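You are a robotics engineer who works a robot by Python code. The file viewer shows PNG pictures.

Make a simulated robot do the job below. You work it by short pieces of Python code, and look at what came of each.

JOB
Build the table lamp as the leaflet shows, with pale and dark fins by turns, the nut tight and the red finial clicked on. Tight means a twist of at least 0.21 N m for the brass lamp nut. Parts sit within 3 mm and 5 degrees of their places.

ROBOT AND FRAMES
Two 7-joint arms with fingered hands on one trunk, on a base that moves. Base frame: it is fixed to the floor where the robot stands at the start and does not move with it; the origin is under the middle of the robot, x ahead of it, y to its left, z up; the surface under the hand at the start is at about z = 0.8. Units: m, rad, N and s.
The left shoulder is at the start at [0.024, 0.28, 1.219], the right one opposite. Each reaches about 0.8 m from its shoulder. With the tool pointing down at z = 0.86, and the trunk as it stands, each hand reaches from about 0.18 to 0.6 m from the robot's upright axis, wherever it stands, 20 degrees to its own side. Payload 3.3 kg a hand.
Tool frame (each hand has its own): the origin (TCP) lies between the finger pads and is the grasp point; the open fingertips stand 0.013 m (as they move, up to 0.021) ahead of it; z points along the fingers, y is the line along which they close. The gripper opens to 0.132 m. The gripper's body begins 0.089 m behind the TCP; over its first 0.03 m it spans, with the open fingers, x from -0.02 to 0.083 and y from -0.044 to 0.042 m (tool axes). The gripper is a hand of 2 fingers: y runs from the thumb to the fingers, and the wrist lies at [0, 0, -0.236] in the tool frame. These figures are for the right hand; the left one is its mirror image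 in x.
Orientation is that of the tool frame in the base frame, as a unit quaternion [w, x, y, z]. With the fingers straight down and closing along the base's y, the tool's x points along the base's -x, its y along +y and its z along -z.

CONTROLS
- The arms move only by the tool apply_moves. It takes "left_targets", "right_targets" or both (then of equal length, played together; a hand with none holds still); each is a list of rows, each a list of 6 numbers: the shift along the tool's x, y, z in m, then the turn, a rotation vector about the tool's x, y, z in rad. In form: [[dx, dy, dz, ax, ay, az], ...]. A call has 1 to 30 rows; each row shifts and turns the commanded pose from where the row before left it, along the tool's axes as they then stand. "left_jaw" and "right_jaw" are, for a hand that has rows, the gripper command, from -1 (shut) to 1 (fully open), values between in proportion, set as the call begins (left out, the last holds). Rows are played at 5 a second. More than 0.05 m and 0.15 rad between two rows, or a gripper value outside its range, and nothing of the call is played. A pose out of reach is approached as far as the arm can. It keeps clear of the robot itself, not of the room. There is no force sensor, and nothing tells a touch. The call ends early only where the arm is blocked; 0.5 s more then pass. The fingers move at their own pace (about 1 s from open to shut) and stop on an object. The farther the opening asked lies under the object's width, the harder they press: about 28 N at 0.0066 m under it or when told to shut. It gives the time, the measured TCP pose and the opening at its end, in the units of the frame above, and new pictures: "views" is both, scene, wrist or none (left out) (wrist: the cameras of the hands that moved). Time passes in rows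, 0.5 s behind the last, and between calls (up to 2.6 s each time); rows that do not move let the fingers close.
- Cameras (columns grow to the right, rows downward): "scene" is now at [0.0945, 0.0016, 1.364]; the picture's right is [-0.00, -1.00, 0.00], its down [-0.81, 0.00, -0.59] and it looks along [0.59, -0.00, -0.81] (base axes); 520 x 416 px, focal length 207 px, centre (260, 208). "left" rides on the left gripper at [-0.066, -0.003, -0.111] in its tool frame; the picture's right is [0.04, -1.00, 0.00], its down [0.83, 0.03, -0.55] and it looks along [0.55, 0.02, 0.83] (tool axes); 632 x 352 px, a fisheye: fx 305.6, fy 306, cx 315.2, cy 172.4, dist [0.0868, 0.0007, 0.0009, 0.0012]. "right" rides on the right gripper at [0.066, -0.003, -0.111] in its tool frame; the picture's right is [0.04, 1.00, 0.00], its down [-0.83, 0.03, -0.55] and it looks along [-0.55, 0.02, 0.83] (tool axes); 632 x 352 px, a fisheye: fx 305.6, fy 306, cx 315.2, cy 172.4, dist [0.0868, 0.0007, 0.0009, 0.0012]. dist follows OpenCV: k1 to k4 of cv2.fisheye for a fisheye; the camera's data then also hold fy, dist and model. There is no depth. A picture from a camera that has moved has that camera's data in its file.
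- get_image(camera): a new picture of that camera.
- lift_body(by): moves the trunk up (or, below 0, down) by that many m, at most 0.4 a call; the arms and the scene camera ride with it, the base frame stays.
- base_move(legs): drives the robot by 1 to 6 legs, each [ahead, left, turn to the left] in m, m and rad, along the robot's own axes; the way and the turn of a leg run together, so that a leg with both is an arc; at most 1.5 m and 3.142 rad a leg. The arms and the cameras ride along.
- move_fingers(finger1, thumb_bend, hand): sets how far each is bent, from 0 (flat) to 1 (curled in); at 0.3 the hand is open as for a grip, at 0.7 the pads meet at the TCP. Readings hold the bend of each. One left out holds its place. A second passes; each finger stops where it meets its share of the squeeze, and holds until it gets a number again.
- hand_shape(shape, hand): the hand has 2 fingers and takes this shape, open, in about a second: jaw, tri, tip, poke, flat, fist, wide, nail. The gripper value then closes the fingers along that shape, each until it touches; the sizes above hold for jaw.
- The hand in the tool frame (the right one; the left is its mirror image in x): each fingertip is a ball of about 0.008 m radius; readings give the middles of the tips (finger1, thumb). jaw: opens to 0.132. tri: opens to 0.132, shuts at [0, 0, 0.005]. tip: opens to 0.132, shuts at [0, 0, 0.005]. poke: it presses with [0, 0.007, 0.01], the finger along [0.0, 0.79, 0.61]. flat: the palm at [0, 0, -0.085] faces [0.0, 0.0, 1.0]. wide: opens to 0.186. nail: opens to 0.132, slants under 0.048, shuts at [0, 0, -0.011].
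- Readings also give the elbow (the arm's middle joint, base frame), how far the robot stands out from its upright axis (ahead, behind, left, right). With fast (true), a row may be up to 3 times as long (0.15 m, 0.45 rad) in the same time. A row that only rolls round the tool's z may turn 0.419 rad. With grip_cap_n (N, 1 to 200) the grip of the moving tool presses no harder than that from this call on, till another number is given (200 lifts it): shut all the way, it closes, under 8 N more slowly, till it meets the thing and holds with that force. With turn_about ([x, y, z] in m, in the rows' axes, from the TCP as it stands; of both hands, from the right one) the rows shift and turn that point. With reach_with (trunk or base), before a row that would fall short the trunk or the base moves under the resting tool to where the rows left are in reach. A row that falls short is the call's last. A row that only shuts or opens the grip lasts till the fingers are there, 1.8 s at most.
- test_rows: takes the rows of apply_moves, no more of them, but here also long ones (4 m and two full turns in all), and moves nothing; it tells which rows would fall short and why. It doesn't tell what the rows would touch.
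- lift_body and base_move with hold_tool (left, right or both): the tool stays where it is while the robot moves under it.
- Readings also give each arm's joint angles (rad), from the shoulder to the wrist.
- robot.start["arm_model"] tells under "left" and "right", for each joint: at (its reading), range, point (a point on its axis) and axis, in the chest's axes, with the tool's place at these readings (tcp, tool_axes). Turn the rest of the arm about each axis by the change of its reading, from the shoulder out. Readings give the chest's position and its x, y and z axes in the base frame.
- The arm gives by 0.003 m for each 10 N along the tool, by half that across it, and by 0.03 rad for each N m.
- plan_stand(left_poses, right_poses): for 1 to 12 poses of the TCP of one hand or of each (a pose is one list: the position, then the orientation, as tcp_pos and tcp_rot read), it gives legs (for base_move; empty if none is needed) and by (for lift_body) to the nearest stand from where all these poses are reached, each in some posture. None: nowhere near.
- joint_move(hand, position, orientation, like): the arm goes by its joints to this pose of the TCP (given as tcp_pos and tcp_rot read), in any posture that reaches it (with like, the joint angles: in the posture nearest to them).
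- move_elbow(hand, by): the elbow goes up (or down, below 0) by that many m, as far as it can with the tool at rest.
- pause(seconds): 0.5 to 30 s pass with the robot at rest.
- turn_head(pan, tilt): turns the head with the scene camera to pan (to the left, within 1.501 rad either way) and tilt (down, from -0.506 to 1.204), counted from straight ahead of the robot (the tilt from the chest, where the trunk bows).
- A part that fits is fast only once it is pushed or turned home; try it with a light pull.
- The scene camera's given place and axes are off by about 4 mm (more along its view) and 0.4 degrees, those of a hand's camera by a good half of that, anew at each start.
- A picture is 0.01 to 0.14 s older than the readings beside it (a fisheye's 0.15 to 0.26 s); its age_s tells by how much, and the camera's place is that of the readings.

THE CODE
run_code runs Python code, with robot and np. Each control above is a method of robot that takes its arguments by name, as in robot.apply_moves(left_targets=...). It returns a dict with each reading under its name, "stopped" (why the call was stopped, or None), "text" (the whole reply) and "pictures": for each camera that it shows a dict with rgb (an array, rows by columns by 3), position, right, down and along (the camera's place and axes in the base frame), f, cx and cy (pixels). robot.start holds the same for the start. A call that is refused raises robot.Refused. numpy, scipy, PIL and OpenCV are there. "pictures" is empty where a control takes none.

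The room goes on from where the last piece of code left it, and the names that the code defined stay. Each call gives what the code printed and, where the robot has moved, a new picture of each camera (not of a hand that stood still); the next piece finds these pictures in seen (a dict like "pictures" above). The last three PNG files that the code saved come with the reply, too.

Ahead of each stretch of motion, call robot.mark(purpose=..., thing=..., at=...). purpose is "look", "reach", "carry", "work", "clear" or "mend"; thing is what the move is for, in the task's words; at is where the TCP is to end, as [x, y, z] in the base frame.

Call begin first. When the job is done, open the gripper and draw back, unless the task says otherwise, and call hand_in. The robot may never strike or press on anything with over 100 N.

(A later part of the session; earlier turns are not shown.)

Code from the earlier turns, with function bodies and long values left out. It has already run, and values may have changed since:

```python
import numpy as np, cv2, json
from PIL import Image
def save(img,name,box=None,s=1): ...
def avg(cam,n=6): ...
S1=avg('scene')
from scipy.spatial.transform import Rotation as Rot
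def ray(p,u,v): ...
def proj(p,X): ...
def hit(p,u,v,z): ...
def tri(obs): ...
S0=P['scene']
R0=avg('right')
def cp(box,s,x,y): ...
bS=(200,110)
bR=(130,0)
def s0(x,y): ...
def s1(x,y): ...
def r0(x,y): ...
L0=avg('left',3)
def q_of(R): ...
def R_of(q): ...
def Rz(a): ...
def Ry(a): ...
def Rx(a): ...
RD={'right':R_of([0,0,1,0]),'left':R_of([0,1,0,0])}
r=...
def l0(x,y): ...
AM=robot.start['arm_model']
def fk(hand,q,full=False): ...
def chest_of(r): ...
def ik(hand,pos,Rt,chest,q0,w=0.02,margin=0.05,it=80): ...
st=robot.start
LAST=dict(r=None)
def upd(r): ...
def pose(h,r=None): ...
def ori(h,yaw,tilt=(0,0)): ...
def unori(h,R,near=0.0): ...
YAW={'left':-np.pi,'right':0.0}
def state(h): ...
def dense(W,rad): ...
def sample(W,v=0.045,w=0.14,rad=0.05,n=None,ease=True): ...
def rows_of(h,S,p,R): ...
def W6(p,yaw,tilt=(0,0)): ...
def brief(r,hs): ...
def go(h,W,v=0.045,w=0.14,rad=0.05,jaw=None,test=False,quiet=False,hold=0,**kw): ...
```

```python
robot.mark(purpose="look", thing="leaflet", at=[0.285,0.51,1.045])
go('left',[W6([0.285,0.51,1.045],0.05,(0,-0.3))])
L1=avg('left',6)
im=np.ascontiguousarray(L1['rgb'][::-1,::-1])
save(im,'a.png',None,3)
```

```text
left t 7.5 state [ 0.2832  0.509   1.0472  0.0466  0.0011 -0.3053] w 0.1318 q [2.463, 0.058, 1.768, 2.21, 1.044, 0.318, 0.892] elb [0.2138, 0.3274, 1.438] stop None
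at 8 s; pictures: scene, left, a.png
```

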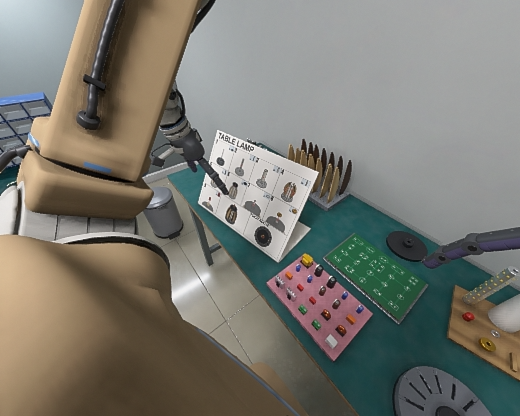

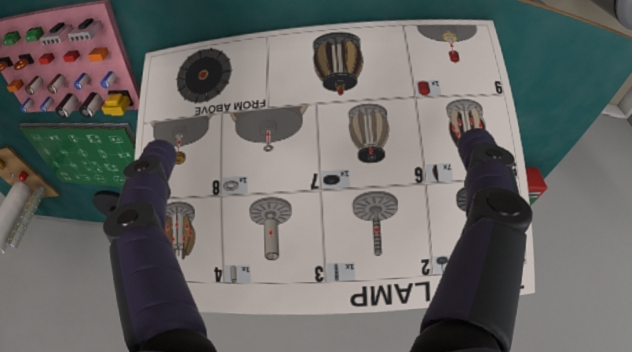

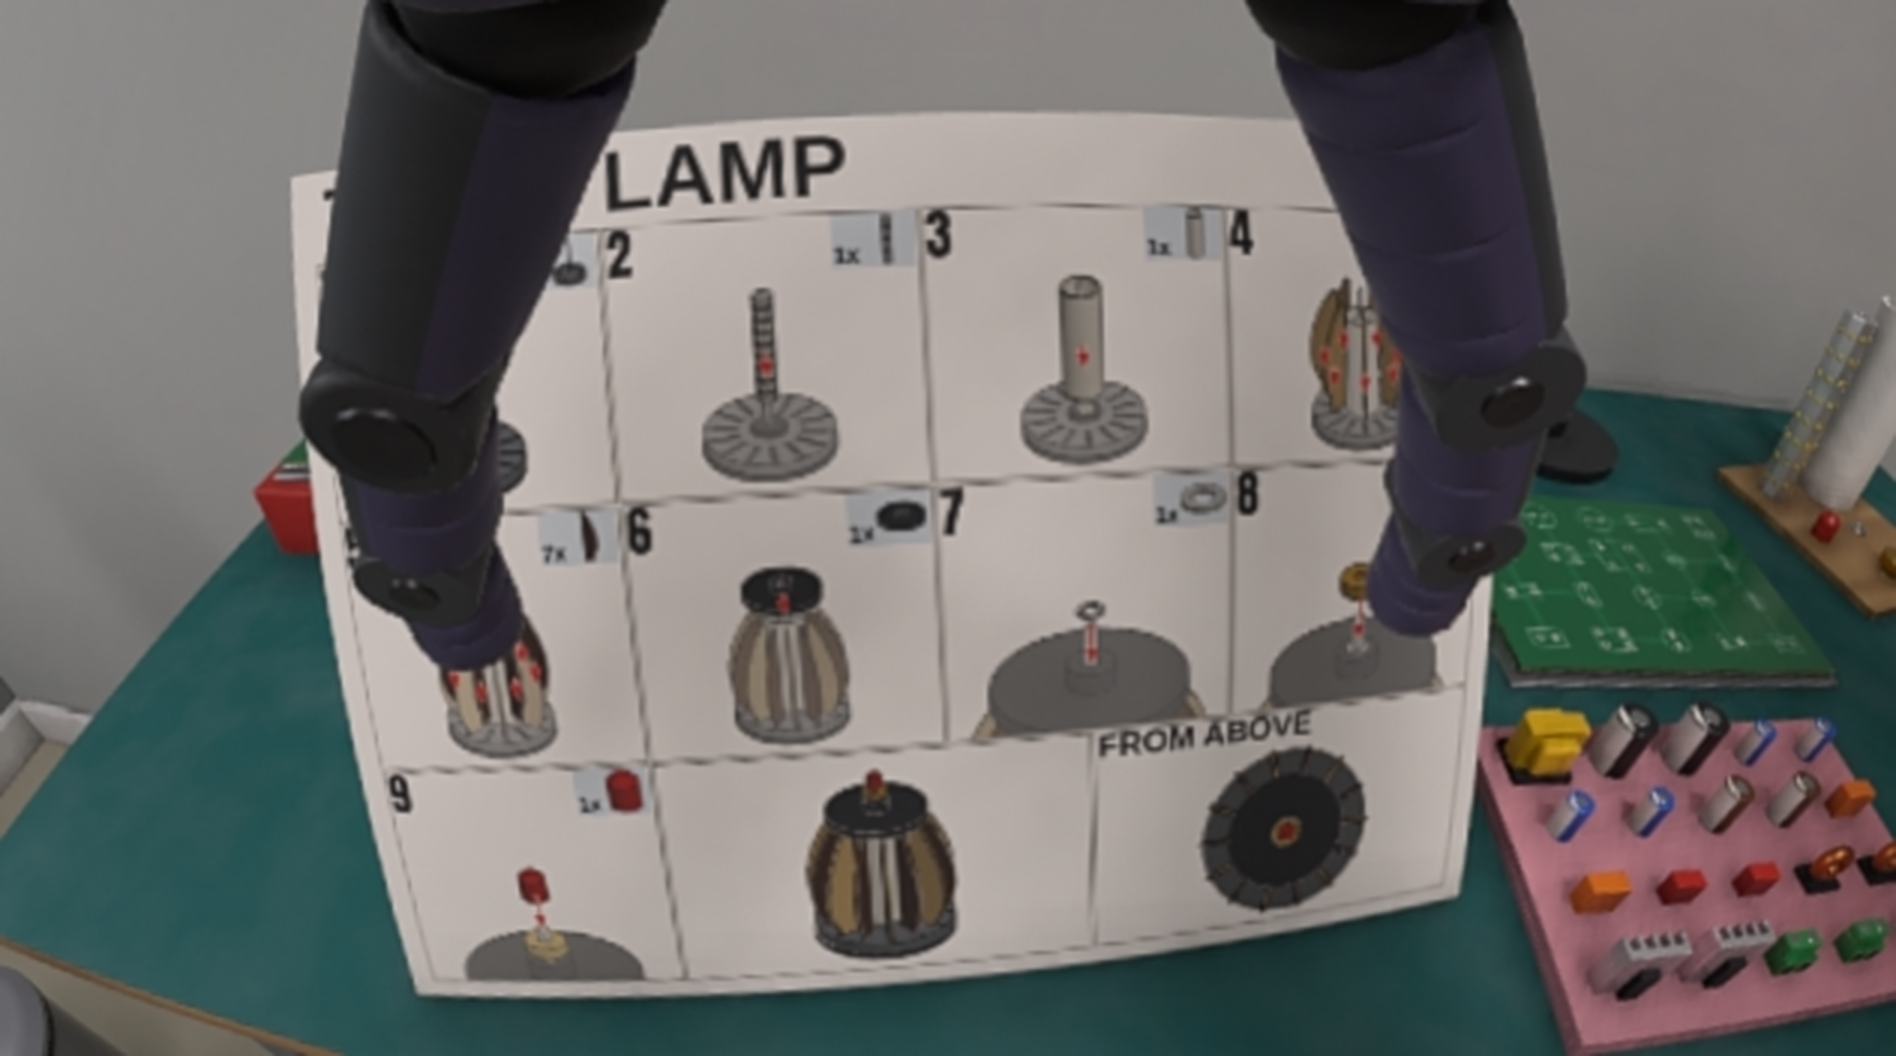

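```python
save(im,'a.png',(140,160,330,330),7)
save(im,'b.png',(320,60,500,310),5)
print(LAST['r']['text'])
```

```text
time_s: 7.5
left_tcp_pos: [0.2832, 0.509, 1.0472]
left_tcp_rot: [0.003, 0.988, 0.023, 0.152]
left_gripper_width: 0.1318
left_shape: jaw
left_bend: [0.3, 0.3]
left_fingertips: [[-0.0008, 0.0739, 0.0052], [-0.0003, -0.0754, 0.0053]]
left_joint angles: [2.463, 0.058, 1.768, 2.21, 1.044, 0.318, 0.892]
left_elbow: [0.2138, 0.3274, 1.438]
right_tcp_pos: [0.3441, -0.0439, 1.1444]
right_tcp_rot: [-0.001, 0.0, 1.0, -0.002]
right_gripper_width: 0.1319
right_shape: jaw
right_bend: [0.3, 0.3]
right_fingertips: [[0.0004, 0.0739, 0.0052], [0.0, -0.0747, 0.0042]]
right_joint angles: [2.51, -0.087, -1.943, 1.471, -1.211, 0.953, 1.559]
right_elbow: [0.2029, -0.2279, 1.4423]
left joints allow a turn about the tool's z of: [3.84, -2.094]
trunk travel left (down, up): [-0.5, 0.261]
robot x, y, heading: [0.0003, 0.004, 0.0]
stands out: [0.384, 0.28, 0.593, 0.335]
chest position: [0.0078, 0.0019, 1.2181]
chest axes: [[0.9997, 0.0, -0.0228], [0.0, 1.0, -0.0016], [0.0228, 0.0016, 0.9997]]
head pan, tilt: [0.848, 0.752]
at 8 s; pictures: a.png, b.png
```

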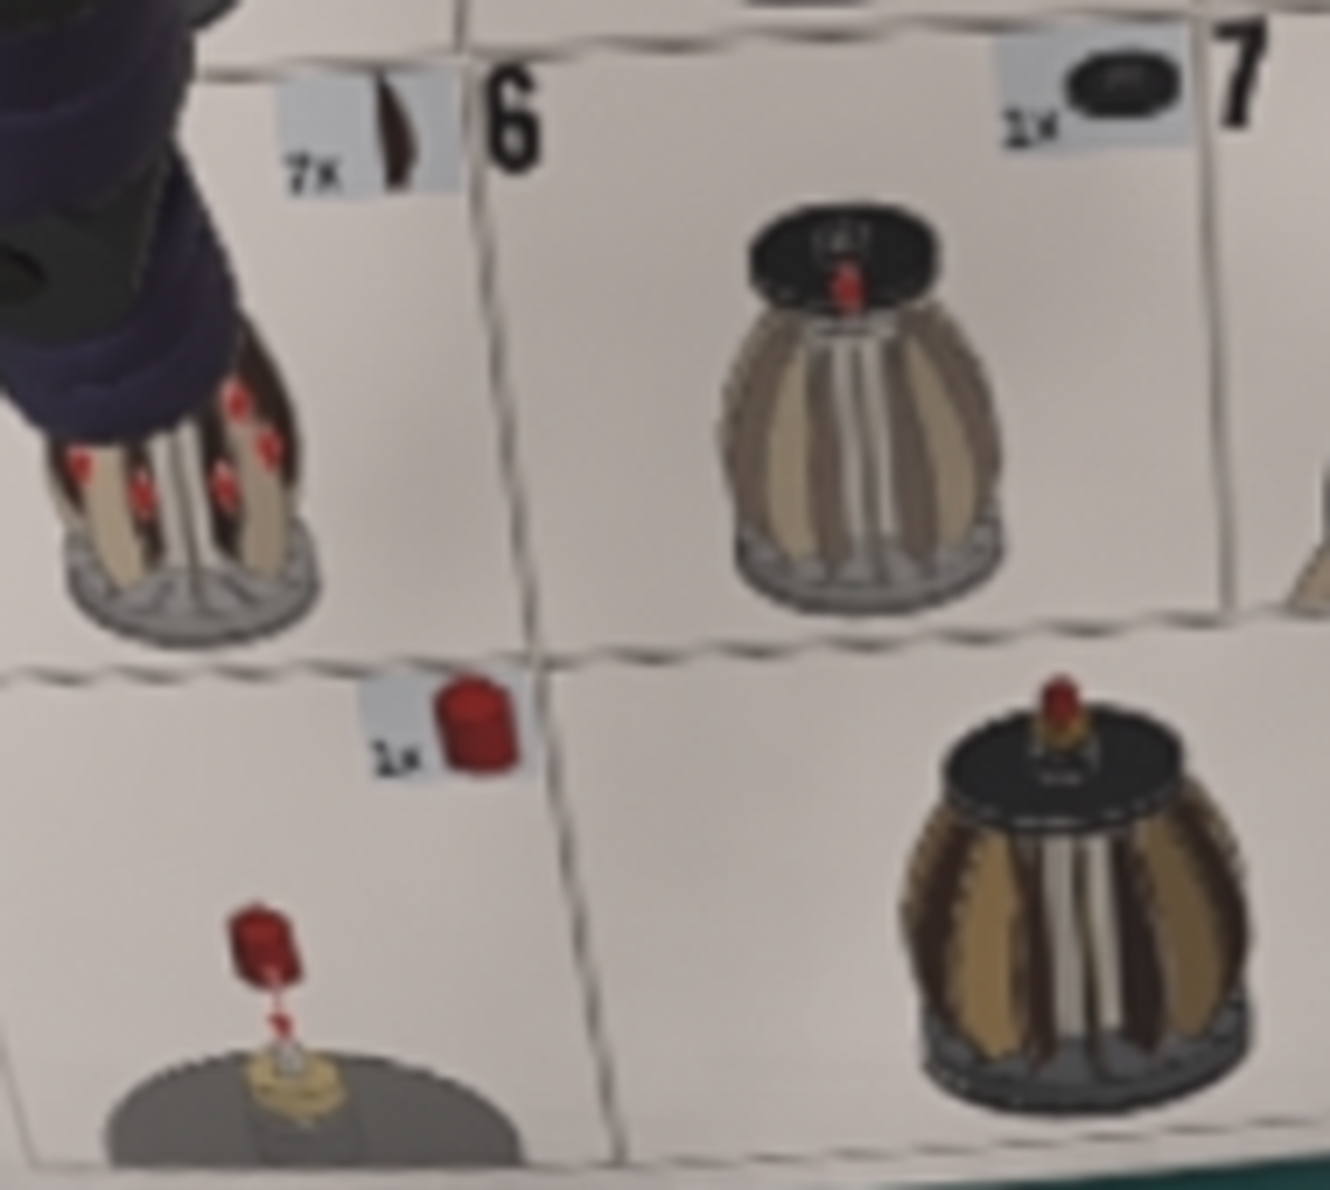

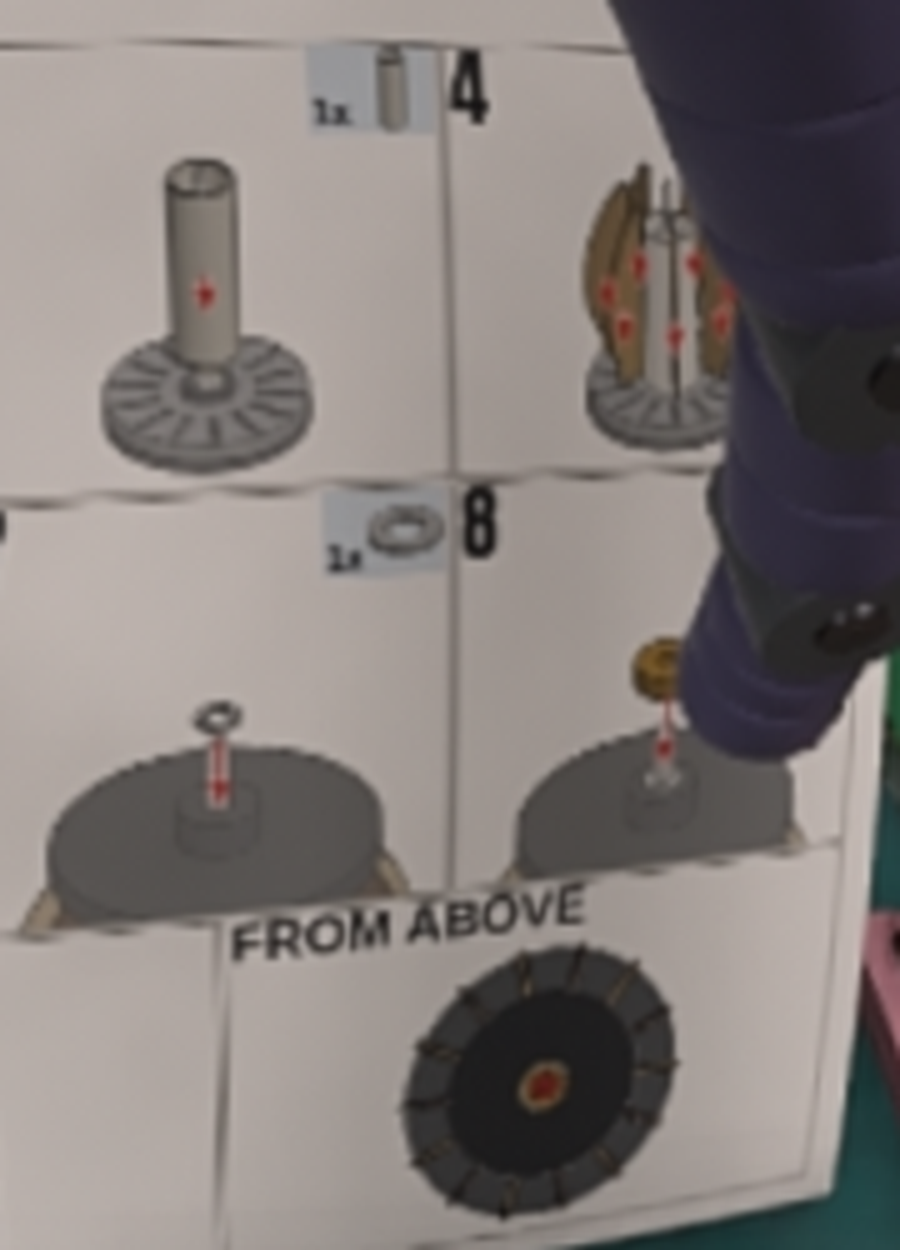

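```python
C0=chest_of(LAST['r'])[1]
def stand_chest(x,y,hd,lift): return (np.array([x,y,1.218+lift])+Rz(hd)@np.array([0.0077,0,0]),Rz(hd)@C0)
rng=np.random.default_rng(0)
def reach(h,pos,R,ch,q0,tries=4):
    best=None; rg=np.array(AM[h]['range'])
    for k in range(tries):
        q=np.array(q0)+(0 if k==0 else rng.normal(0,0.5,7))
        q,e,pts=ik(h,pos,R,ch,q)
        if best is None or e<best[1]: best=(q,e,pts)
        if e<5e-4: break
    return best
qL=LAST['r']['left_joint angles']
ch=stand_chest(0,0,0,0)
for dz in [-0.35,-0.25,-0.15,-0.05,0.05]:
    out=[]
    for az in [-60,-40,-20,0,30,60,80,100]:
        q=np.array(qL); mx=0
        for d in np.arange(0.3,0.62,0.02):
            p=np.array([0.024+d*np.cos(np.radians(az)),0.28+d*np.sin(np.radians(az)),1.218+dz])
            q1,e,pts=reach('left',p,ori('left',np.radians(az)),ch,q,2)
            if e<5e-4: mx=d;q=q1
        out.append(round(mx,2))
    print(dz,out)
```

```text
-0.35 [0, 0, np.float64(0.5), np.float64(0.5), np.float64(0.5), np.float64(0.5), np.float64(0.52), np.float64(0.48)]
-0.25 [0, 0, 0, np.float64(0.5), np.float64(0.52), np.float64(0.54), np.float64(0.56), np.float64(0.48)]
-0.15 [0, 0, 0, np.float64(0.48), np.float64(0.5), np.float64(0.54), np.float64(0.54), np.float64(0.44)]
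-0.05 [0, 0, 0, np.float64(0.42), np.float64(0.46), np.float64(0.52), np.float64(0.52), np.float64(0.38)]
0.05 [0, 0, 0, 0, np.float64(0.38), np.float64(0.48), np.float64(0.48), 0]
at 8 s; pictures: none, as the robot has not moved
```

```python
import time
# faster FK/IK
def rotm(a,t):
    K=np.array([[0,-a[2],a[1]],[a[2],0,-a[0]],[-a[1],a[0],0]]); return np.eye(3)+np.sin(t)*K+(1-np.cos(t))*K@K
_M={h:dict(a=np.array(AM[h]['axis'])/np.linalg.norm(AM[h]['axis'],axis=1)[:,None],p=np.array(AM[h]['point']),at=np.array(AM[h]['at']),tcp=np.array(AM[h]['tcp']),ax=Rot.from_matrix(np.array(AM[h]['tool_axes']).T).as_matrix(),rg=np.array(AM[h]['range'])) for h in AM}
def fkB(h,Q):
    m=_M[h]; N=len(Q); R=np.tile(np.eye(3),(N,1,1)); t=np.zeros((N,3)); pts=[];axs=[]
    for i in range(7):
        a=m['a'][i];p=m['p'][i]; pts.append(R@p+t); axs.append(R@a)
        K=np.array([[0,-a[2],a[1]],[a[2],0,-a[0]],[-a[1],a[0],0]]); th=(Q[:,i]-m['at'][i])[:,None,None]
        Ri=np.eye(3)+np.sin(th)*K+(1-np.cos(th))*(K@K)
        t=np.einsum('nij,nj->ni',R,p-Ri@p)+t; R=R@Ri
    return R@m['tcp']+t,R@m['ax'],np.stack(pts,1),np.stack(axs,1)
def ikB(h,Pc,Rc,Q,it=60,margin=0.04,freeroll=False):
    m=_M[h]; lo=m['rg'][:,0]+margin; hi=m['rg'][:,1]-margin; Q=np.clip(Q.copy(),lo,hi)
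    for k in range(it+1):
        T,R,pts,axs=fkB(h,Q)
        if freeroll: er=np.cross(R[:,:,2],Rc[:,:,2]); er=er+ (np.einsum('ni,ni->n',R[:,:,2],Rc[:,:,2])<0)[:,None]*np.array([1,0,0])
        else: er=Rot.from_matrix(Rc@R.transpose(0,2,1)).as_rotvec()
        e=np.c_[Pc-T,0.3*er]
        if k==it: break
        J=np.concatenate([np.cross(axs,T[:,None]-pts),0.3*axs],2).transpose(0,2,1)
        if freeroll:
            z=R[:,:,2]; J[:,3:]=J[:,3:]-z[:,:,None]*np.einsum('ni,nij->nj',z,J[:,3:])[:,None,:]
        free=np.ones_like(Q)
        for _ in range(2):
            Jf=J*free[:,None,:]
            dq=np.einsum('nji,nj->ni',Jf,np.linalg.solve(Jf@Jf.transpose(0,2,1)+2e-4*np.eye(6),e[...,None])[...,0])
            free=free*~(((Q<=lo+1e-6)&(dq<0))|((Q>=hi-1e-6)&(dq>0)))
        mx=np.abs(dq).max(1,keepdims=True); dq*=np.minimum(1,0.35/(mx+1e-12)); Q=np.clip(Q+dq,lo,hi)
    return Q,np.linalg.norm(e,axis=1),pts
t0=time.time()
azs=[-60,-45,-30,-15,0,30,60,90,105,120,135,150]; ds=np.arange(0.16,0.6,0.03)
for dz in [-0.45,-0.35,-0.25,-0.15,-0.05]:
    print('dz',dz)
    for az in azs:
        K=24; Pc=np.repeat(np.array([[0.016+d*np.cos(np.radians(az)),0.278+d*np.sin(np.radians(az)),dz] for d in ds]),K,0)
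        Rc=np.tile(C0.T@ori('left',0),(len(Pc),1,1)); rg=_M['left']['rg']
        Q=rng.uniform(rg[:,0],rg[:,1],(len(Pc),7))
        Q,e,pts=ikB('left',Pc,Rc,Q,50,freeroll=True)
        ok=(e<1e-3).reshape(len(ds),K).any(1)
        print('  az',az,''.join('#' if o else '.' for o in ok))
print(ds,time.time()-t0)
```

```text
dz -0.45
  az -60 #########......
  az -45 ##########.....
  az -30 ############...
  az -15 #############..
  az 0 #############..
  az 30 #############..
  az 60 #############..
  az 90 #############..
  az 105 #############..
  az 120 ############...
  az 135 ############...
  az 150 ###########....
dz -0.35
  az -60 ..#####........
  az -45 ..########.....
  az -30 ..##########...
  az -15 ..############.
  az 0 ..############.
  az 30 ..############.
  az 60 ..############.
  az 90 ..############.
  az 105 ..############.
  az 120 ..############.
  az 135 ..###########..
  az 150 ..##########...
dz -0.25
  az -60 ...####........
  az -45 ...#######.....
  az -30 ...#########...
  az -15 ...###########.
  az 0 ...###########.
  az 30 ...###########.
  az 60 ...###########.
  az 90 ...###########.
  az 105 ...###########.
  az 120 ...###########.
  az 135 ...#.....#####.
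  az 150 ...##########..
dz -0.15
  az -60 ...######......
  az -45 ...#######.....
  az -30 ...#########...
  az -15 ...###########.
  az 0 ...###########.
  az 30 ...###########.
  az 60 ...###########.
  az 90 ...###########.
  az 105 ...###########.
  az 120 ..############.
  az 135 ..##.......###.
  az 150 ............#..
dz -0.05
  az -60 #########......
  az -45 ##########.....
  az -30 ###########....
  az -15 ##########.....
  az 0 ##########.....
  az 30 ############...
  az 60 #############..
  az 90 #############..
  az 105 #############..
  az 120 ######....###..
  az 135 ####......##...
  az 150 ###............
[0.16 0.19 0.22 0.25 0.28 0.31 0.34 0.37 0.4  0.43 0.46 0.49 0.52 0.55 0.58] 14.750752687454224
at 8 s; pictures: none, as the robot has not moved
```

```python
def l1(x,y): return (L1,632-x/3,352-y/3)
print('TL',tri([l1(292,177),s1(190,70)]))
print('BL',tri([l1(418,995),s1(56,583)]))
print('BR',tri([l1(1459,897),s1(620,997),r0(1312,175),s0(935,890)]))
print('ledtop',tri([l1(1858,318),r0(631,679),(S0,*cp(bS,5,489,149))]))
print('finial',tri([l1(1828,520),r0(645,466),(S0,*cp(bS,5,482,368))]))
print('board3',tri([l1(1718,468),(R0,*cp(bR,4,613,877)),(S0,*cp(bS,5,410,298))]))
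print('washer',tri([l1(1858,529),r0(572,467),(S0,*cp(bS,5,556,368))]))
print('pinkFL',tri([l1(1580,1052),r0(1314,52),s0(943,1045)]))
```

```text
TL (array([0.4484, 0.7213, 1.0693]), [array([1. , 0.8]), array([0.2, 0.3])])
BL (array([0.3072, 0.7134, 0.806 ]), [array([ 0.4, -2.2]), array([ 0.5, -0.4])])
BR (array([0.3577, 0.2988, 0.8057]), [array([0.5, 0.8]), array([-0.4, -1. ]), array([ 0.7, -1.2]), array([1.6, 0.2])])
ledtop (array([ 0.661 , -0.1265,  0.9564]), [array([0.4, 1.8]), array([ 2. , -1.3]), array([1.2, 0.5])])
finial (array([ 0.6022, -0.1344,  0.8169]), [array([-0.1, -0.2]), array([1.6, 0.5]), array([0.8, 0.1])])
board3 (array([ 0.6876, -0.0912,  0.804 ]), [array([0.3, 0.7]), array([ 1.8, -0.6]), array([1.1, 0.1])])
washer (array([ 0.614 , -0.1927,  0.803 ]), [array([0.2, 0.9]), array([ 1.6, -0.5]), array([0.9, 0.3])])
pinkFL (array([0.282 , 0.2739, 0.8099]), [array([ 0.5, -0.2]), array([ 1.1, -0.4]), array([ 0.8, -0.3])])
at 8 s; pictures: none, as the robot has not moved
```

```python
robot.mark(purpose="reach", thing="LED column", at=[0.64,0.0,1.147])
r=upd(robot.lift_body(by=0.10)); print(r['left_tcp_pos'],r['right_tcp_pos'],r['stopped'])
def leg_to(x,y,hd):
    x0,y0,h0=LAST['r']['robot x, y, heading']; th=hd-h0
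    D=Rz(-h0)[:2,:2]@np.array([x-x0,y-y0])
    if abs(th)<1e-3: return [float(D[0]),float(D[1]),float(th)]
    V=np.array([[np.sin(th),-(1-np.cos(th))],[1-np.cos(th),np.sin(th)]])/th
    v=np.linalg.solve(V,D); return [float(v[0]),float(v[1]),float(th)]
if r['left_tcp_pos'][2]>1.13:
    r=upd(robot.base_move(legs=[leg_to(0.075,0.16,-1.31)])); print(r['text'])
    YAW['left']-=1.31; YAW['right']-=1.31
```

```text
[0.2832, 0.5087, 1.1462] [0.3442, -0.0434, 1.2445] None
time_s: 12.9
left_tcp_pos: [0.6409, 0.0211, 1.1465]
left_tcp_rot: [0.094, 0.8, -0.581, 0.119]
left_gripper_width: 0.1318
left_shape: jaw
left_bend: [0.3, 0.3]
left_fingertips: [[-0.0008, 0.0739, 0.0052], [-0.0003, -0.0754, 0.0053]]
left_joint angles: [2.196, 0.038, 1.546, 2.183, 1.395, 0.26, 0.939]
left_elbow: [0.4538, -0.0018, 1.4884]
right_tcp_pos: [0.1238, -0.1827, 1.2449]
right_tcp_rot: [-0.002, 0.606, 0.795, 0.0]
right_gripper_width: 0.1319
right_shape: jaw
right_bend: [0.3, 0.3]
right_fingertips: [[0.0004, 0.0739, 0.0052], [0.0, -0.0747, 0.0042]]
right_joint angles: [2.384, -0.087, -1.789, 1.382, -1.464, 0.843, 1.422]
right_elbow: [-0.0847, -0.1166, 1.5235]
trunk travel left (down, up): [-0.6, 0.161]
robot x, y, heading: [0.0784, 0.1619, -1.295]
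stands out: [0.387, 0.293, 0.593, 0.335]
chest position: [0.0786, 0.1554, 1.3177]
chest axes: [[0.2655, -0.9641, -0.0078], [0.9641, 0.2655, -0.0014], [0.0035, -0.0072, 1.0]]
head pan, tilt: [0.848, 0.752]
at 13 s; pictures: scene, right, left
```

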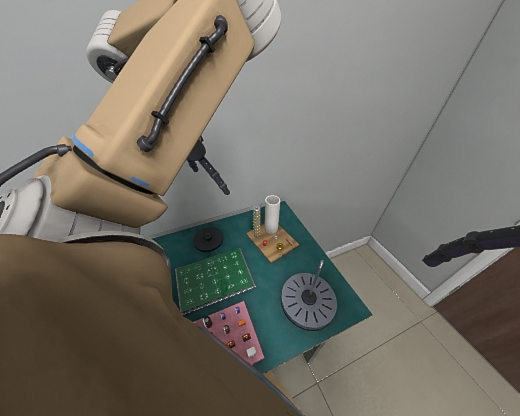

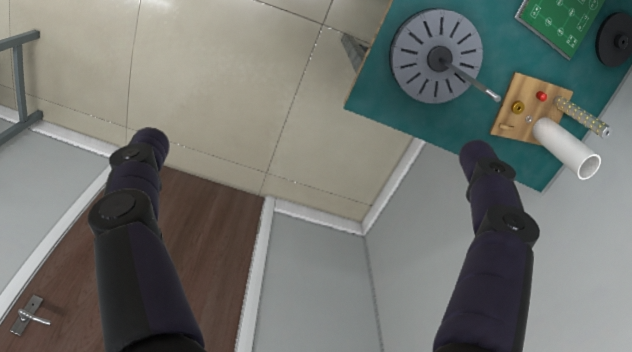

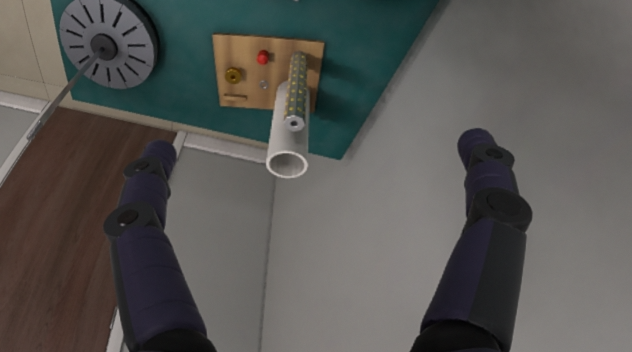

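```python
VIEWS={'R0':R0,'L1':L1,'S0':S0,'S1':S1}
def snap(name,cam,n=4):
    p=avg(cam,n); p['cam']=cam
    if cam!='scene': p['tcp']=pose(cam)
    VIEWS[name]=p; return p
L2=snap('L2','left',6); R2=snap('R2','right',6); S2=snap('S2','scene',4)
def zoom(p,box,s,name,gain=1.0,pts=None,grid=True,gamma=1.0,lines=None):
    img=np.clip((p['rgb']/255.)**gamma*255*gain,0,255).astype(np.uint8)
    im=Image.fromarray(img).crop(box); im=im.resize((int(im.width*s),int(im.height*s)),Image.BICUBIC); a=np.array(im)
    if grid:
        stp=10 if s>=5 else 20 if s>=2.5 else 50
        for u in range(int(np.ceil(box[0]/stp))*stp,box[2],stp):
            x=int((u-box[0])*s); cv2.line(a,(x,0),(x,8),(255,255,0),1); cv2.putText(a,str(u),(x+2,20),0,0.4,(255,255,0),1)
        for v in range(int(np.ceil(box[1]/stp))*stp,box[3],stp):
            y=int((v-box[1])*s); cv2.line(a,(0,y),(8,y),(255,255,0),1); cv2.putText(a,str(v),(10,y+4),0,0.4,(255,255,0),1)
    if pts is not None:
        for u,v in pts:
            cv2.circle(a,(int(round((u-box[0])*s-0.5)),int(round((v-box[1])*s-0.5))),1,(255,0,255),-1)
    if lines is not None:
        for L in lines:
            q=((np.array(L)-box[:2])*s-0.5); cv2.polylines(a,[np.round(q*16).astype(np.int32)],False,(0,255,255),1,cv2.LINE_AA,4)
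    if name: Image.fromarray(a).save(name)
    return a
zoom(L2,(10,0,350,190),5,'a.png',1.4)
zoom(R2,(380,0,632,190),6,'b.png')
```

```text
at 13 s; pictures: a.png, b.png
```

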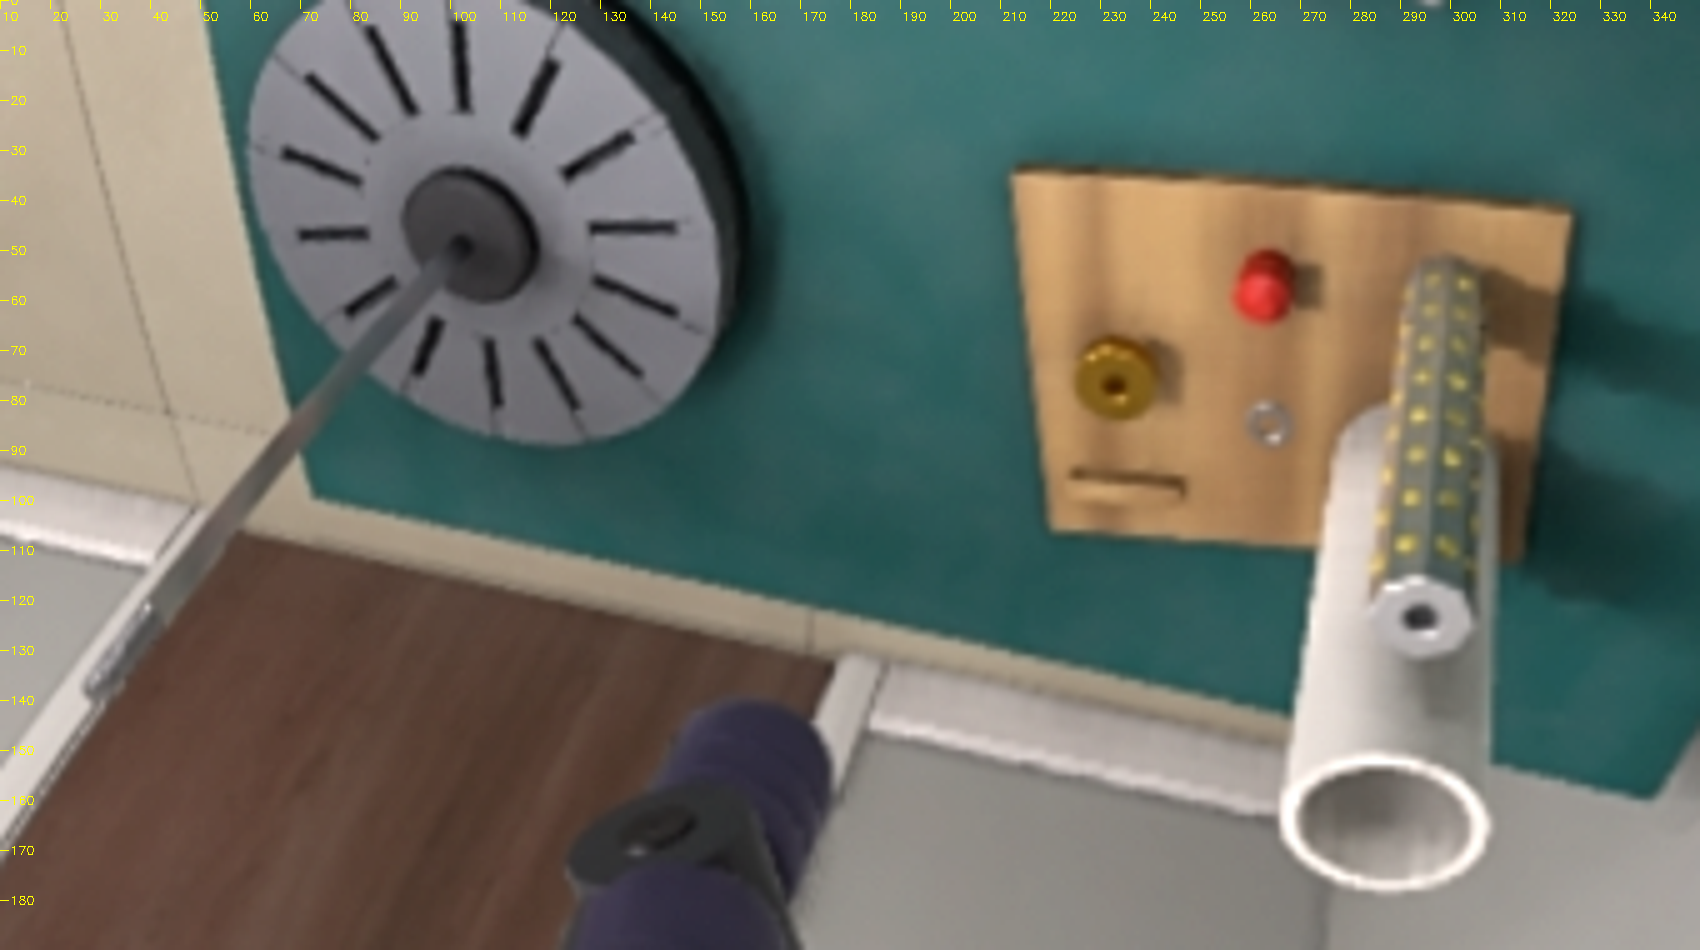

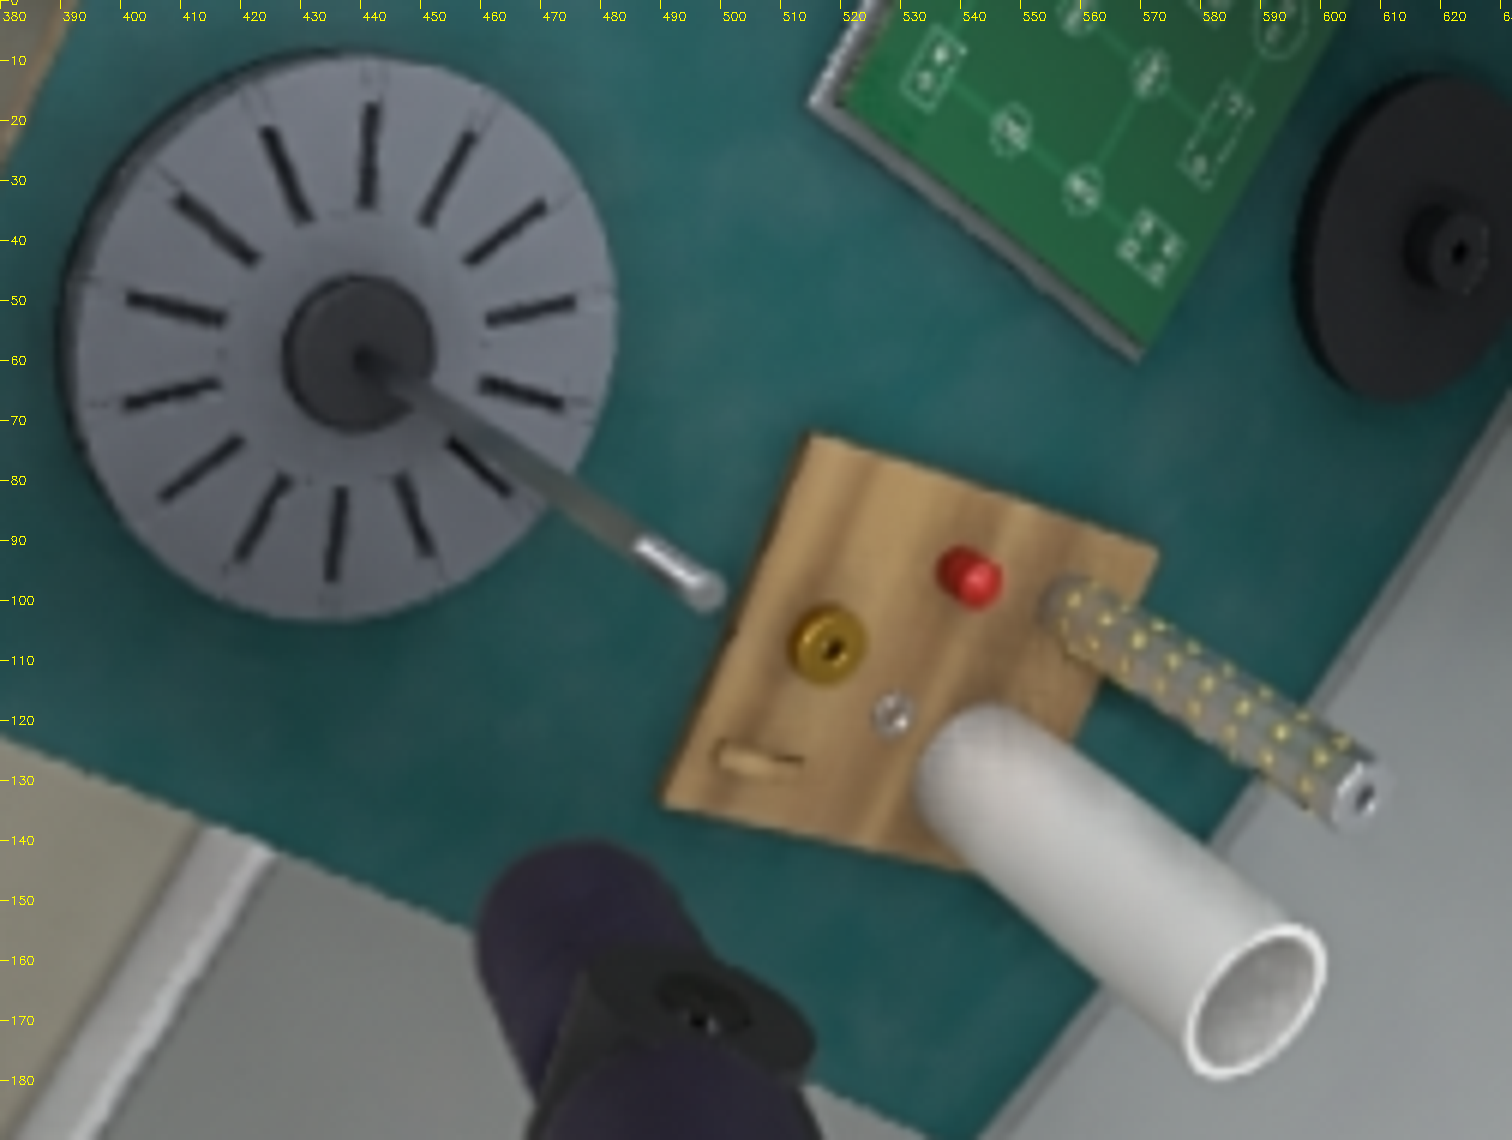

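```python
OBS={}
def add(view,box,s,**kw):
    for k,(x,y) in kw.items(): OBS.setdefault(k,{})[view]=(box[0]+x/s,box[1]+y/s)
add('L2',(10,0),5,rodtop=(98,688),rodfoot=(462,246),ledtop=(1420,617),nut=(1115,384),finial=(1263,297),washer=(1270,424),tubetop=(1385,824),b1=(1013,173),b2=(1050,529),b3=(1573,212),tabFR=(312,497),tabBR=(1655,798))
add('R2',(380,0),6,rodtop=(707,594),rodfoot=(363,357),ledtop=(1364,796),nut=(832,649),finial=(981,585),washer=(893,713),tubetop=(1257,1002),b1=(812,433),b2=(664,805),b3=(1158,551),cap=(1459,251))
add('R0',(130,0),4,rodtop=(150,323),rodfoot=(403,153),ledtop=(489,1086),nut=(402,670),finial=(510,754),washer=(395,747),tubetop=(313,1094),b1=(546,572),b2=(238,610),b3=(613,877),cap=(910,970))
for k,o in OBS.items():
    if len(o)>1: print(k,*tri([(VIEWS[v],*uv) for v,uv in o.items()]))
print(hit(L2,*OBS['tabFR']['L2'],0.8),hit(L2,*OBS['tabBR']['L2'],0.8))
```

```text
rodtop [ 0.346  -0.1588  1.028 ] [array([-0.7,  0.9]), array([-1.1,  1.6]), array([3.8, 0.4])]
rodfoot [ 0.3453 -0.1588  0.8301] [array([-0.6, -0.5]), array([-0.5,  1.2]), array([1. , 0.5])]
ledtop [ 0.657  -0.1263  0.9618] [array([-0.3,  0.4]), array([-0.6,  0.9]), array([ 1.5, -0.1])]
nut [ 0.5614 -0.1801  0.8189] [array([-0.2,  0.4]), array([-0.4,  0.8]), array([ 1.4, -0.1])]
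finial [ 0.6031 -0.1357  0.8212] [array([-0.2,  0.3]), array([-0.5,  0.5]), array([1. , 0.2])]
washer [ 0.6127 -0.1923  0.8064] [array([-0.3,  0.3]), array([-0.5,  0.8]), array([1.4, 0.1])]
tubetop [ 0.6636 -0.1965  0.9675] [array([-0.2,  0.6]), array([-0.8,  0.3]), array([1.3, 0.3])]
b1 [ 0.5202 -0.1189  0.8039] [array([-0.3, -0.4]), array([-0.2,  0.8]), array([0.5, 0.1])]
b2 [ 0.542  -0.2571  0.8061] [array([-0.2,  0.4]), array([-0.5,  0.3]), array([1. , 0.2])]
b3 [ 0.6884 -0.0924  0.8046] [array([-0.1,  0.5]), array([-0.4,  0.6]), array([ 1.2, -0.1])]
cap [0.7003 0.0511 0.8498] [array([0.2, 0.7]), array([ 0.6, -0.5])]
[ 0.2292 -0.3085  0.8   ] [ 0.8023 -0.3427  0.8   ]
at 13 s; pictures: none, as the robot has not moved
```

```python
def jw(w): return float(np.clip(w/0.066-1,-1,1))
yl=np.radians(-100)
go('left',[W6([0.657,-0.126,1.03],yl),W6([0.657,-0.126,0.945],yl),W6([0.657,-0.126,1.19],yl),W6([0.346,-0.159,1.19],yl),W6([0.346,-0.159,0.965],yl)],test=True,rad=0.001)
```

```text
25 rows left hand would fall short: row 17, 18, 19, 20, 21, 22, 23, 24, 25 (row 17: the arm would meet the robot's body; short by 0.011 m and 0.0 rad; another posture of the arm reaches the last pose; with reach_with the robot looks for a place from which the rows are in reach)
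left fingertips at the last pose, as now bent (base frame): [[0.274, -0.147, 0.96], [0.42, -0.172, 0.96]]
at 13 s; pictures: scene
```

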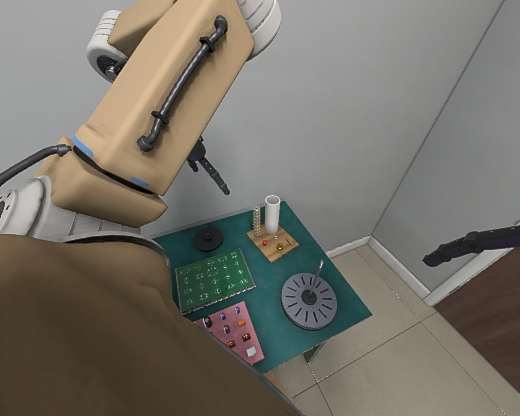

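```python
def sols(h,pos,R,ch=None,K=300,margin=0.04):
    c,C=ch or chest_of(LAST['r']); rg=_M[h]['rg']
    Q=rng.uniform(rg[:,0],rg[:,1],(K,7))
    Q,e,pts=ikB(h,np.tile(C.T@(np.array(pos)-c),(K,1)),np.tile(C.T@R,(K,1,1)),Q,60,margin)
    ok=e<5e-4; return Q[ok],pts[ok]
def showsols(h,pos,R,ch=None,d=0.5):
    Q,pts=sols(h,pos,R,ch); keep=[]
    for i in np.argsort(Q[:,0]):
        if all(np.abs(Q[i,:6]-Q[j,:6]).max()>d for j in keep): keep.append(i)
    print(pos,len(Q))
    for i in keep: print('   ',np.round(Q[i],2),'elbow(chest)',np.round(pts[i,3],2))
for p in [[0.346,-0.159,1.2],[0.346,-0.159,0.96],[0.657,-0.126,0.95],[0.72,0.35,0.96],[0.78,0.59,0.96],[0.6,-0.18,0.82]]:
    showsols('left',p,ori('left',yl))
```

```text
[0.346, -0.159, 1.2] 36
    [ 2.28  0.3  -1.9   1.66 -1.43  0.66  0.85] elbow(chest) [0.24 0.34 0.18]
    [ 2.53  0.2  -2.31  1.75 -0.91  0.83  1.03] elbow(chest) [0.2  0.31 0.23]
[0.346, -0.159, 0.96] 54
    [ 1.51  0.36 -1.7   1.65 -1.42 -0.07  0.84] elbow(chest) [ 0.3   0.36 -0.02]
    [ 1.82  0.26 -2.2   1.73 -0.98  0.15  1.  ] elbow(chest) [0.3  0.33 0.06]
[0.657, -0.126, 0.95] 95
    [ 1.42  0.85 -1.56  0.97 -1.43 -0.02 -0.33] elbow(chest) [ 0.23  0.48 -0.03]
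    [ 1.48  0.07  1.68  0.97  1.43 -0.02  1.66] elbow(chest) [ 0.3   0.33 -0.03]
    [ 1.67  0.83 -2.13  1.11 -1.15  0.27 -0.12] elbow(chest) [0.23 0.48 0.01]
    [1.72 0.13 2.21 1.17 0.99 0.37 1.33] elbow(chest) [0.3  0.34 0.03]
[0.72, 0.35, 0.96] 159
    [-1.11  2.05 -1.44  1.61  1.02  0.18 -0.05] elbow(chest) [0.12 0.55 0.05]
    [-0.53  2.05 -1.59  1.68  0.59  0.32 -0.25] elbow(chest) [0.07 0.55 0.1 ]
    [ 0.03  2.08 -1.72  1.7   0.11  0.37 -0.48] elbow(chest) [0.01 0.55 0.12]
    [ 0.63  2.13 -1.81  1.69 -0.45  0.34 -0.74] elbow(chest) [-0.07  0.54  0.1 ]
    [ 1.13  2.19 -1.83  1.63 -0.93  0.22 -0.97] elbow(chest) [-0.12  0.53  0.06]
    [ 1.46  1.05  1.82  1.52  1.42 -0.05  0.13] elbow(chest) [ 0.14  0.55 -0.02]
    [ 1.67  2.26 -1.79  1.52 -1.42 -0.05 -1.18] elbow(chest) [-0.15  0.52 -0.02]
    [ 1.96  1.09  1.72  1.6   1.07  0.16 -0.02] elbow(chest) [0.12 0.55 0.04]
    [ 2.59  1.1   1.56  1.67  0.6   0.31 -0.24] elbow(chest) [0.07 0.55 0.09]
[0.78, 0.59, 0.96] 0
[0.6, -0.18, 0.82] 191
    [ 0.64  0.19  0.24  0.84 -0.08 -1.5  -2.24] elbow(chest) [ 0.21  0.34 -0.21]
    [ 0.69  0.12  0.23  0.77  0.48 -1.45 -2.74] elbow(chest) [ 0.22  0.32 -0.2 ]
    [ 0.7   0.29  0.18  0.7  -0.64 -1.4  -1.71] elbow(chest) [ 0.22  0.37 -0.19]
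    [ 0.96  0.4  -0.34  0.28 -0.99 -0.95 -1.25] elbow(chest) [ 0.25  0.38 -0.13]
    [ 0.99  0.08  0.63  0.32  0.98 -0.99  2.93] elbow(chest) [ 0.27  0.32 -0.14]
    [1.14 0.32 2.49 0.07 0.97 0.65 1.89] elbow(chest) [ 0.25  0.39 -0.13]
    [ 1.15  0.21 -2.25  0.07 -0.97  0.66 -0.22] elbow(chest) [ 0.27  0.32 -0.13]
    [ 1.31  0.4  -2.33  0.59 -0.8   0.49  0.05] elbow(chest) [ 0.28  0.37 -0.09]
    [1.33 0.17 2.49 0.61 0.79 0.5  1.59] elbow(chest) [ 0.29  0.35 -0.09]
at 13 s; pictures: none, as the robot has not moved
```

```python
from scipy.optimize import minimize
ch=chest_of(LAST['r'])
def world(h,Q,ch=None):
    c,C=ch or chest_of(LAST['r']); T,R,pts,axs=fkB(h,np.atleast_2d(Q)); return T@C.T+c,C@R,pts@C.T+c
q0=np.array(LAST['r']['left_joint angles'])
Qs,_=sols('left',[0.63,-0.115,1.09],ori('left',yl))
Qs=Qs[(Qs[:,2]<-1)&(Qs[:,4]>-1.3)]; q1=Qs[np.argmax(Qs[:,2])]; print(q1)
def hop(a,b,n=15):
    Q=a+(b-a)*np.linspace(0,1,n)[:,None]; T,R,pts=world('left',Q)
    d=T[-1]-T[0]; s=np.clip((T-T[0])@d/(d@d+1e-9),0,1); dev=np.linalg.norm(T-T[0]-s[:,None]*d,axis=1)
    return T,R,pts,dev
T,R,pts,dev=hop(q0,q1); print(dev.max()); 
def cost(m,ret=False):
    c=0;info=[]
    for a,b in ((q0,m),(m,q1)):
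        T,R,pts,dev=hop(a,b); c+=np.linalg.norm(np.diff(T,axis=0),axis=1).sum()
        c+=20*max(0,dev.max()-0.13)+20*max(0,min(T[0,2],T[-1,2])-0.03-T[:,2].min())+20*max(0,1.08-T[:,2].min())+20*max(0,T[:,0].max()-0.68)+20*max(0,1.17-pts[:,3,2].min())+0.03*np.sum((b-a)**2)
        info.append((dev.max(),T.min(0),T.max(0),pts[:,3].min(0),pts[:,3].max(0)))
    rg=_M['left']['rg']; c+=10*np.sum(np.maximum(0,rg[:,0]+0.1-m)+np.maximum(0,m-rg[:,1]+0.1))
    return info if ret else c
best=None
for k in range(5):
    m0=np.array([1.0,0.3,0,1.0,0,-1.5,0.3])+rng.normal(0,0.2,7)
    o=minimize(cost,m0,method='Nelder-Mead',options=dict(maxfev=1500,adaptive=True))
    print(o.fun,o.x)
    if best is None or o.fun<best.fun: best=o
for i in cost(best.x,True): print(i)
print(world('left',best.x)[:2])
```

```text
[ 2.2089  0.815  -2.418   1.4242 -1.28    0.4647  0.0528]
0.8251113022798495
11.647454536392338 [ 1.069  -0.3008 -0.6627  1.8871  1.3655 -1.4881  0.8899]
12.75272745951505 [ 2.5483  0.1083  0.0881  0.1349  0.4846 -1.1998  1.0079]
10.918249652812339 [ 2.522  -0.3014 -0.0163  0.1349  1.366  -0.5572 -0.5449]
12.265085535117699 [ 0.99   -0.0335 -1.0365  1.8956  1.3659 -1.3355  0.848 ]
12.83908960292818 [ 2.397  -0.0874 -0.5923  0.135   0.4985 -1.054   0.594 ]
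(np.float64(0.21473014368002533), array([ 0.5505, -0.1772,  1.1484]), array([0.7991, 0.0235, 1.7843]), array([ 0.3048, -0.003 ,  1.4876]), array([0.452 , 0.056 , 1.5606]))
(np.float64(0.3057785492478081), array([ 0.3224, -0.4195,  1.09  ]), array([ 0.63  , -0.0609,  2.0249]), array([0.3048, 0.0373, 1.4277]), array([0.5924, 0.0884, 1.5611]))
(array([[ 0.5505, -0.1772,  1.7691]]), array([[[ 0.4643,  0.0716,  0.8828],
        [ 0.8164,  0.3517, -0.458 ],
        [-0.3433,  0.9334,  0.1049]]]))
at 13 s; pictures: none, as the robot has not moved
```

```python
go('left',[W6([0.55,-0.06,1.17],np.radians(-85),(0,0))],test=True)
showsols('left',[0.54,-0.13,1.13],ori('left',yl),d=0.2)
print(LAST['r']['left_joint angles'])
```

```text
5 rows every row is in reach
left fingertips at the last pose, as now bent (base frame): [[0.477, -0.066, 1.164], [0.625, -0.053, 1.165]]
[0.54, -0.13, 1.13] 159
    [-0.92  2.4   0.99  1.63 -1.43  0.45  0.34] elbow(chest) [0.21 0.46 0.13]
    [-0.75  2.5   0.64  1.69 -1.13  0.58  0.44] elbow(chest) [0.2  0.44 0.17]
    [ 2.06 -0.35  1.87  1.63  1.43  0.45  1.45] elbow(chest) [0.27 0.2  0.13]
    [ 2.19 -0.31  2.07  1.68  1.22  0.54  1.38] elbow(chest) [0.26 0.21 0.16]
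    [ 2.22  0.74 -2.15  1.63 -1.43  0.45  0.34] elbow(chest) [0.21 0.46 0.13]
    [ 2.29 -0.25  2.26  1.71  1.    0.62  1.3 ] elbow(chest) [0.24 0.23 0.18]
    [ 2.32  0.69 -2.36  1.67 -1.26  0.53  0.39] elbow(chest) [0.2  0.45 0.15]
    [ 2.4  -0.17  2.47  1.75  0.73  0.69  1.19] elbow(chest) [0.23 0.25 0.2 ]
[2.196, 0.038, 1.546, 2.183, 1.395, 0.26, 0.939]
at 13 s; pictures: scene
```

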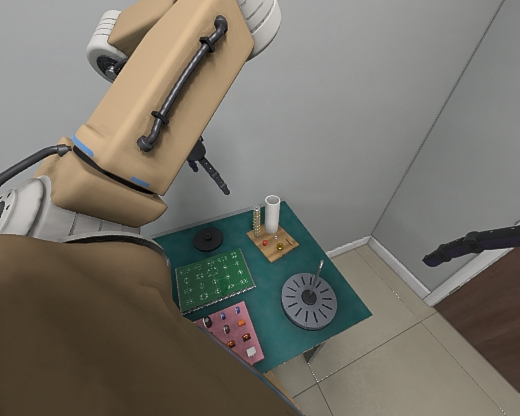

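```python
robot.mark(purpose="reach", thing="LED column", at=[0.55,-0.13,1.13])
go('left',[W6([0.55,-0.06,1.17],np.radians(-85),(0,0))],jaw=jw(0.055))
L3=snap('L3','left',6)
try:
    r=upd(robot.joint_move(hand='left',position=[0.55,-0.13,1.13],orientation=[float(x) for x in q_of(ori('left',yl))],like=[2.25,0.72,-2.25,1.65,-1.35,0.5,0.36])); YAW['left']=yl
    brief(r,['left'])
except robot.Refused as e: print('refused',e)
```

```text
left t 14.9 state [ 0.549  -0.0599  1.1684 -1.4802  0.007   0.0017] w 0.0613 q [2.482, -0.274, 2.161, 1.981, 0.948, 0.681, 1.3] elb [0.3478, 0.0175, 1.5359] stop None
refused it found no way there; nothing moved
at 15 s; pictures: scene, left
```

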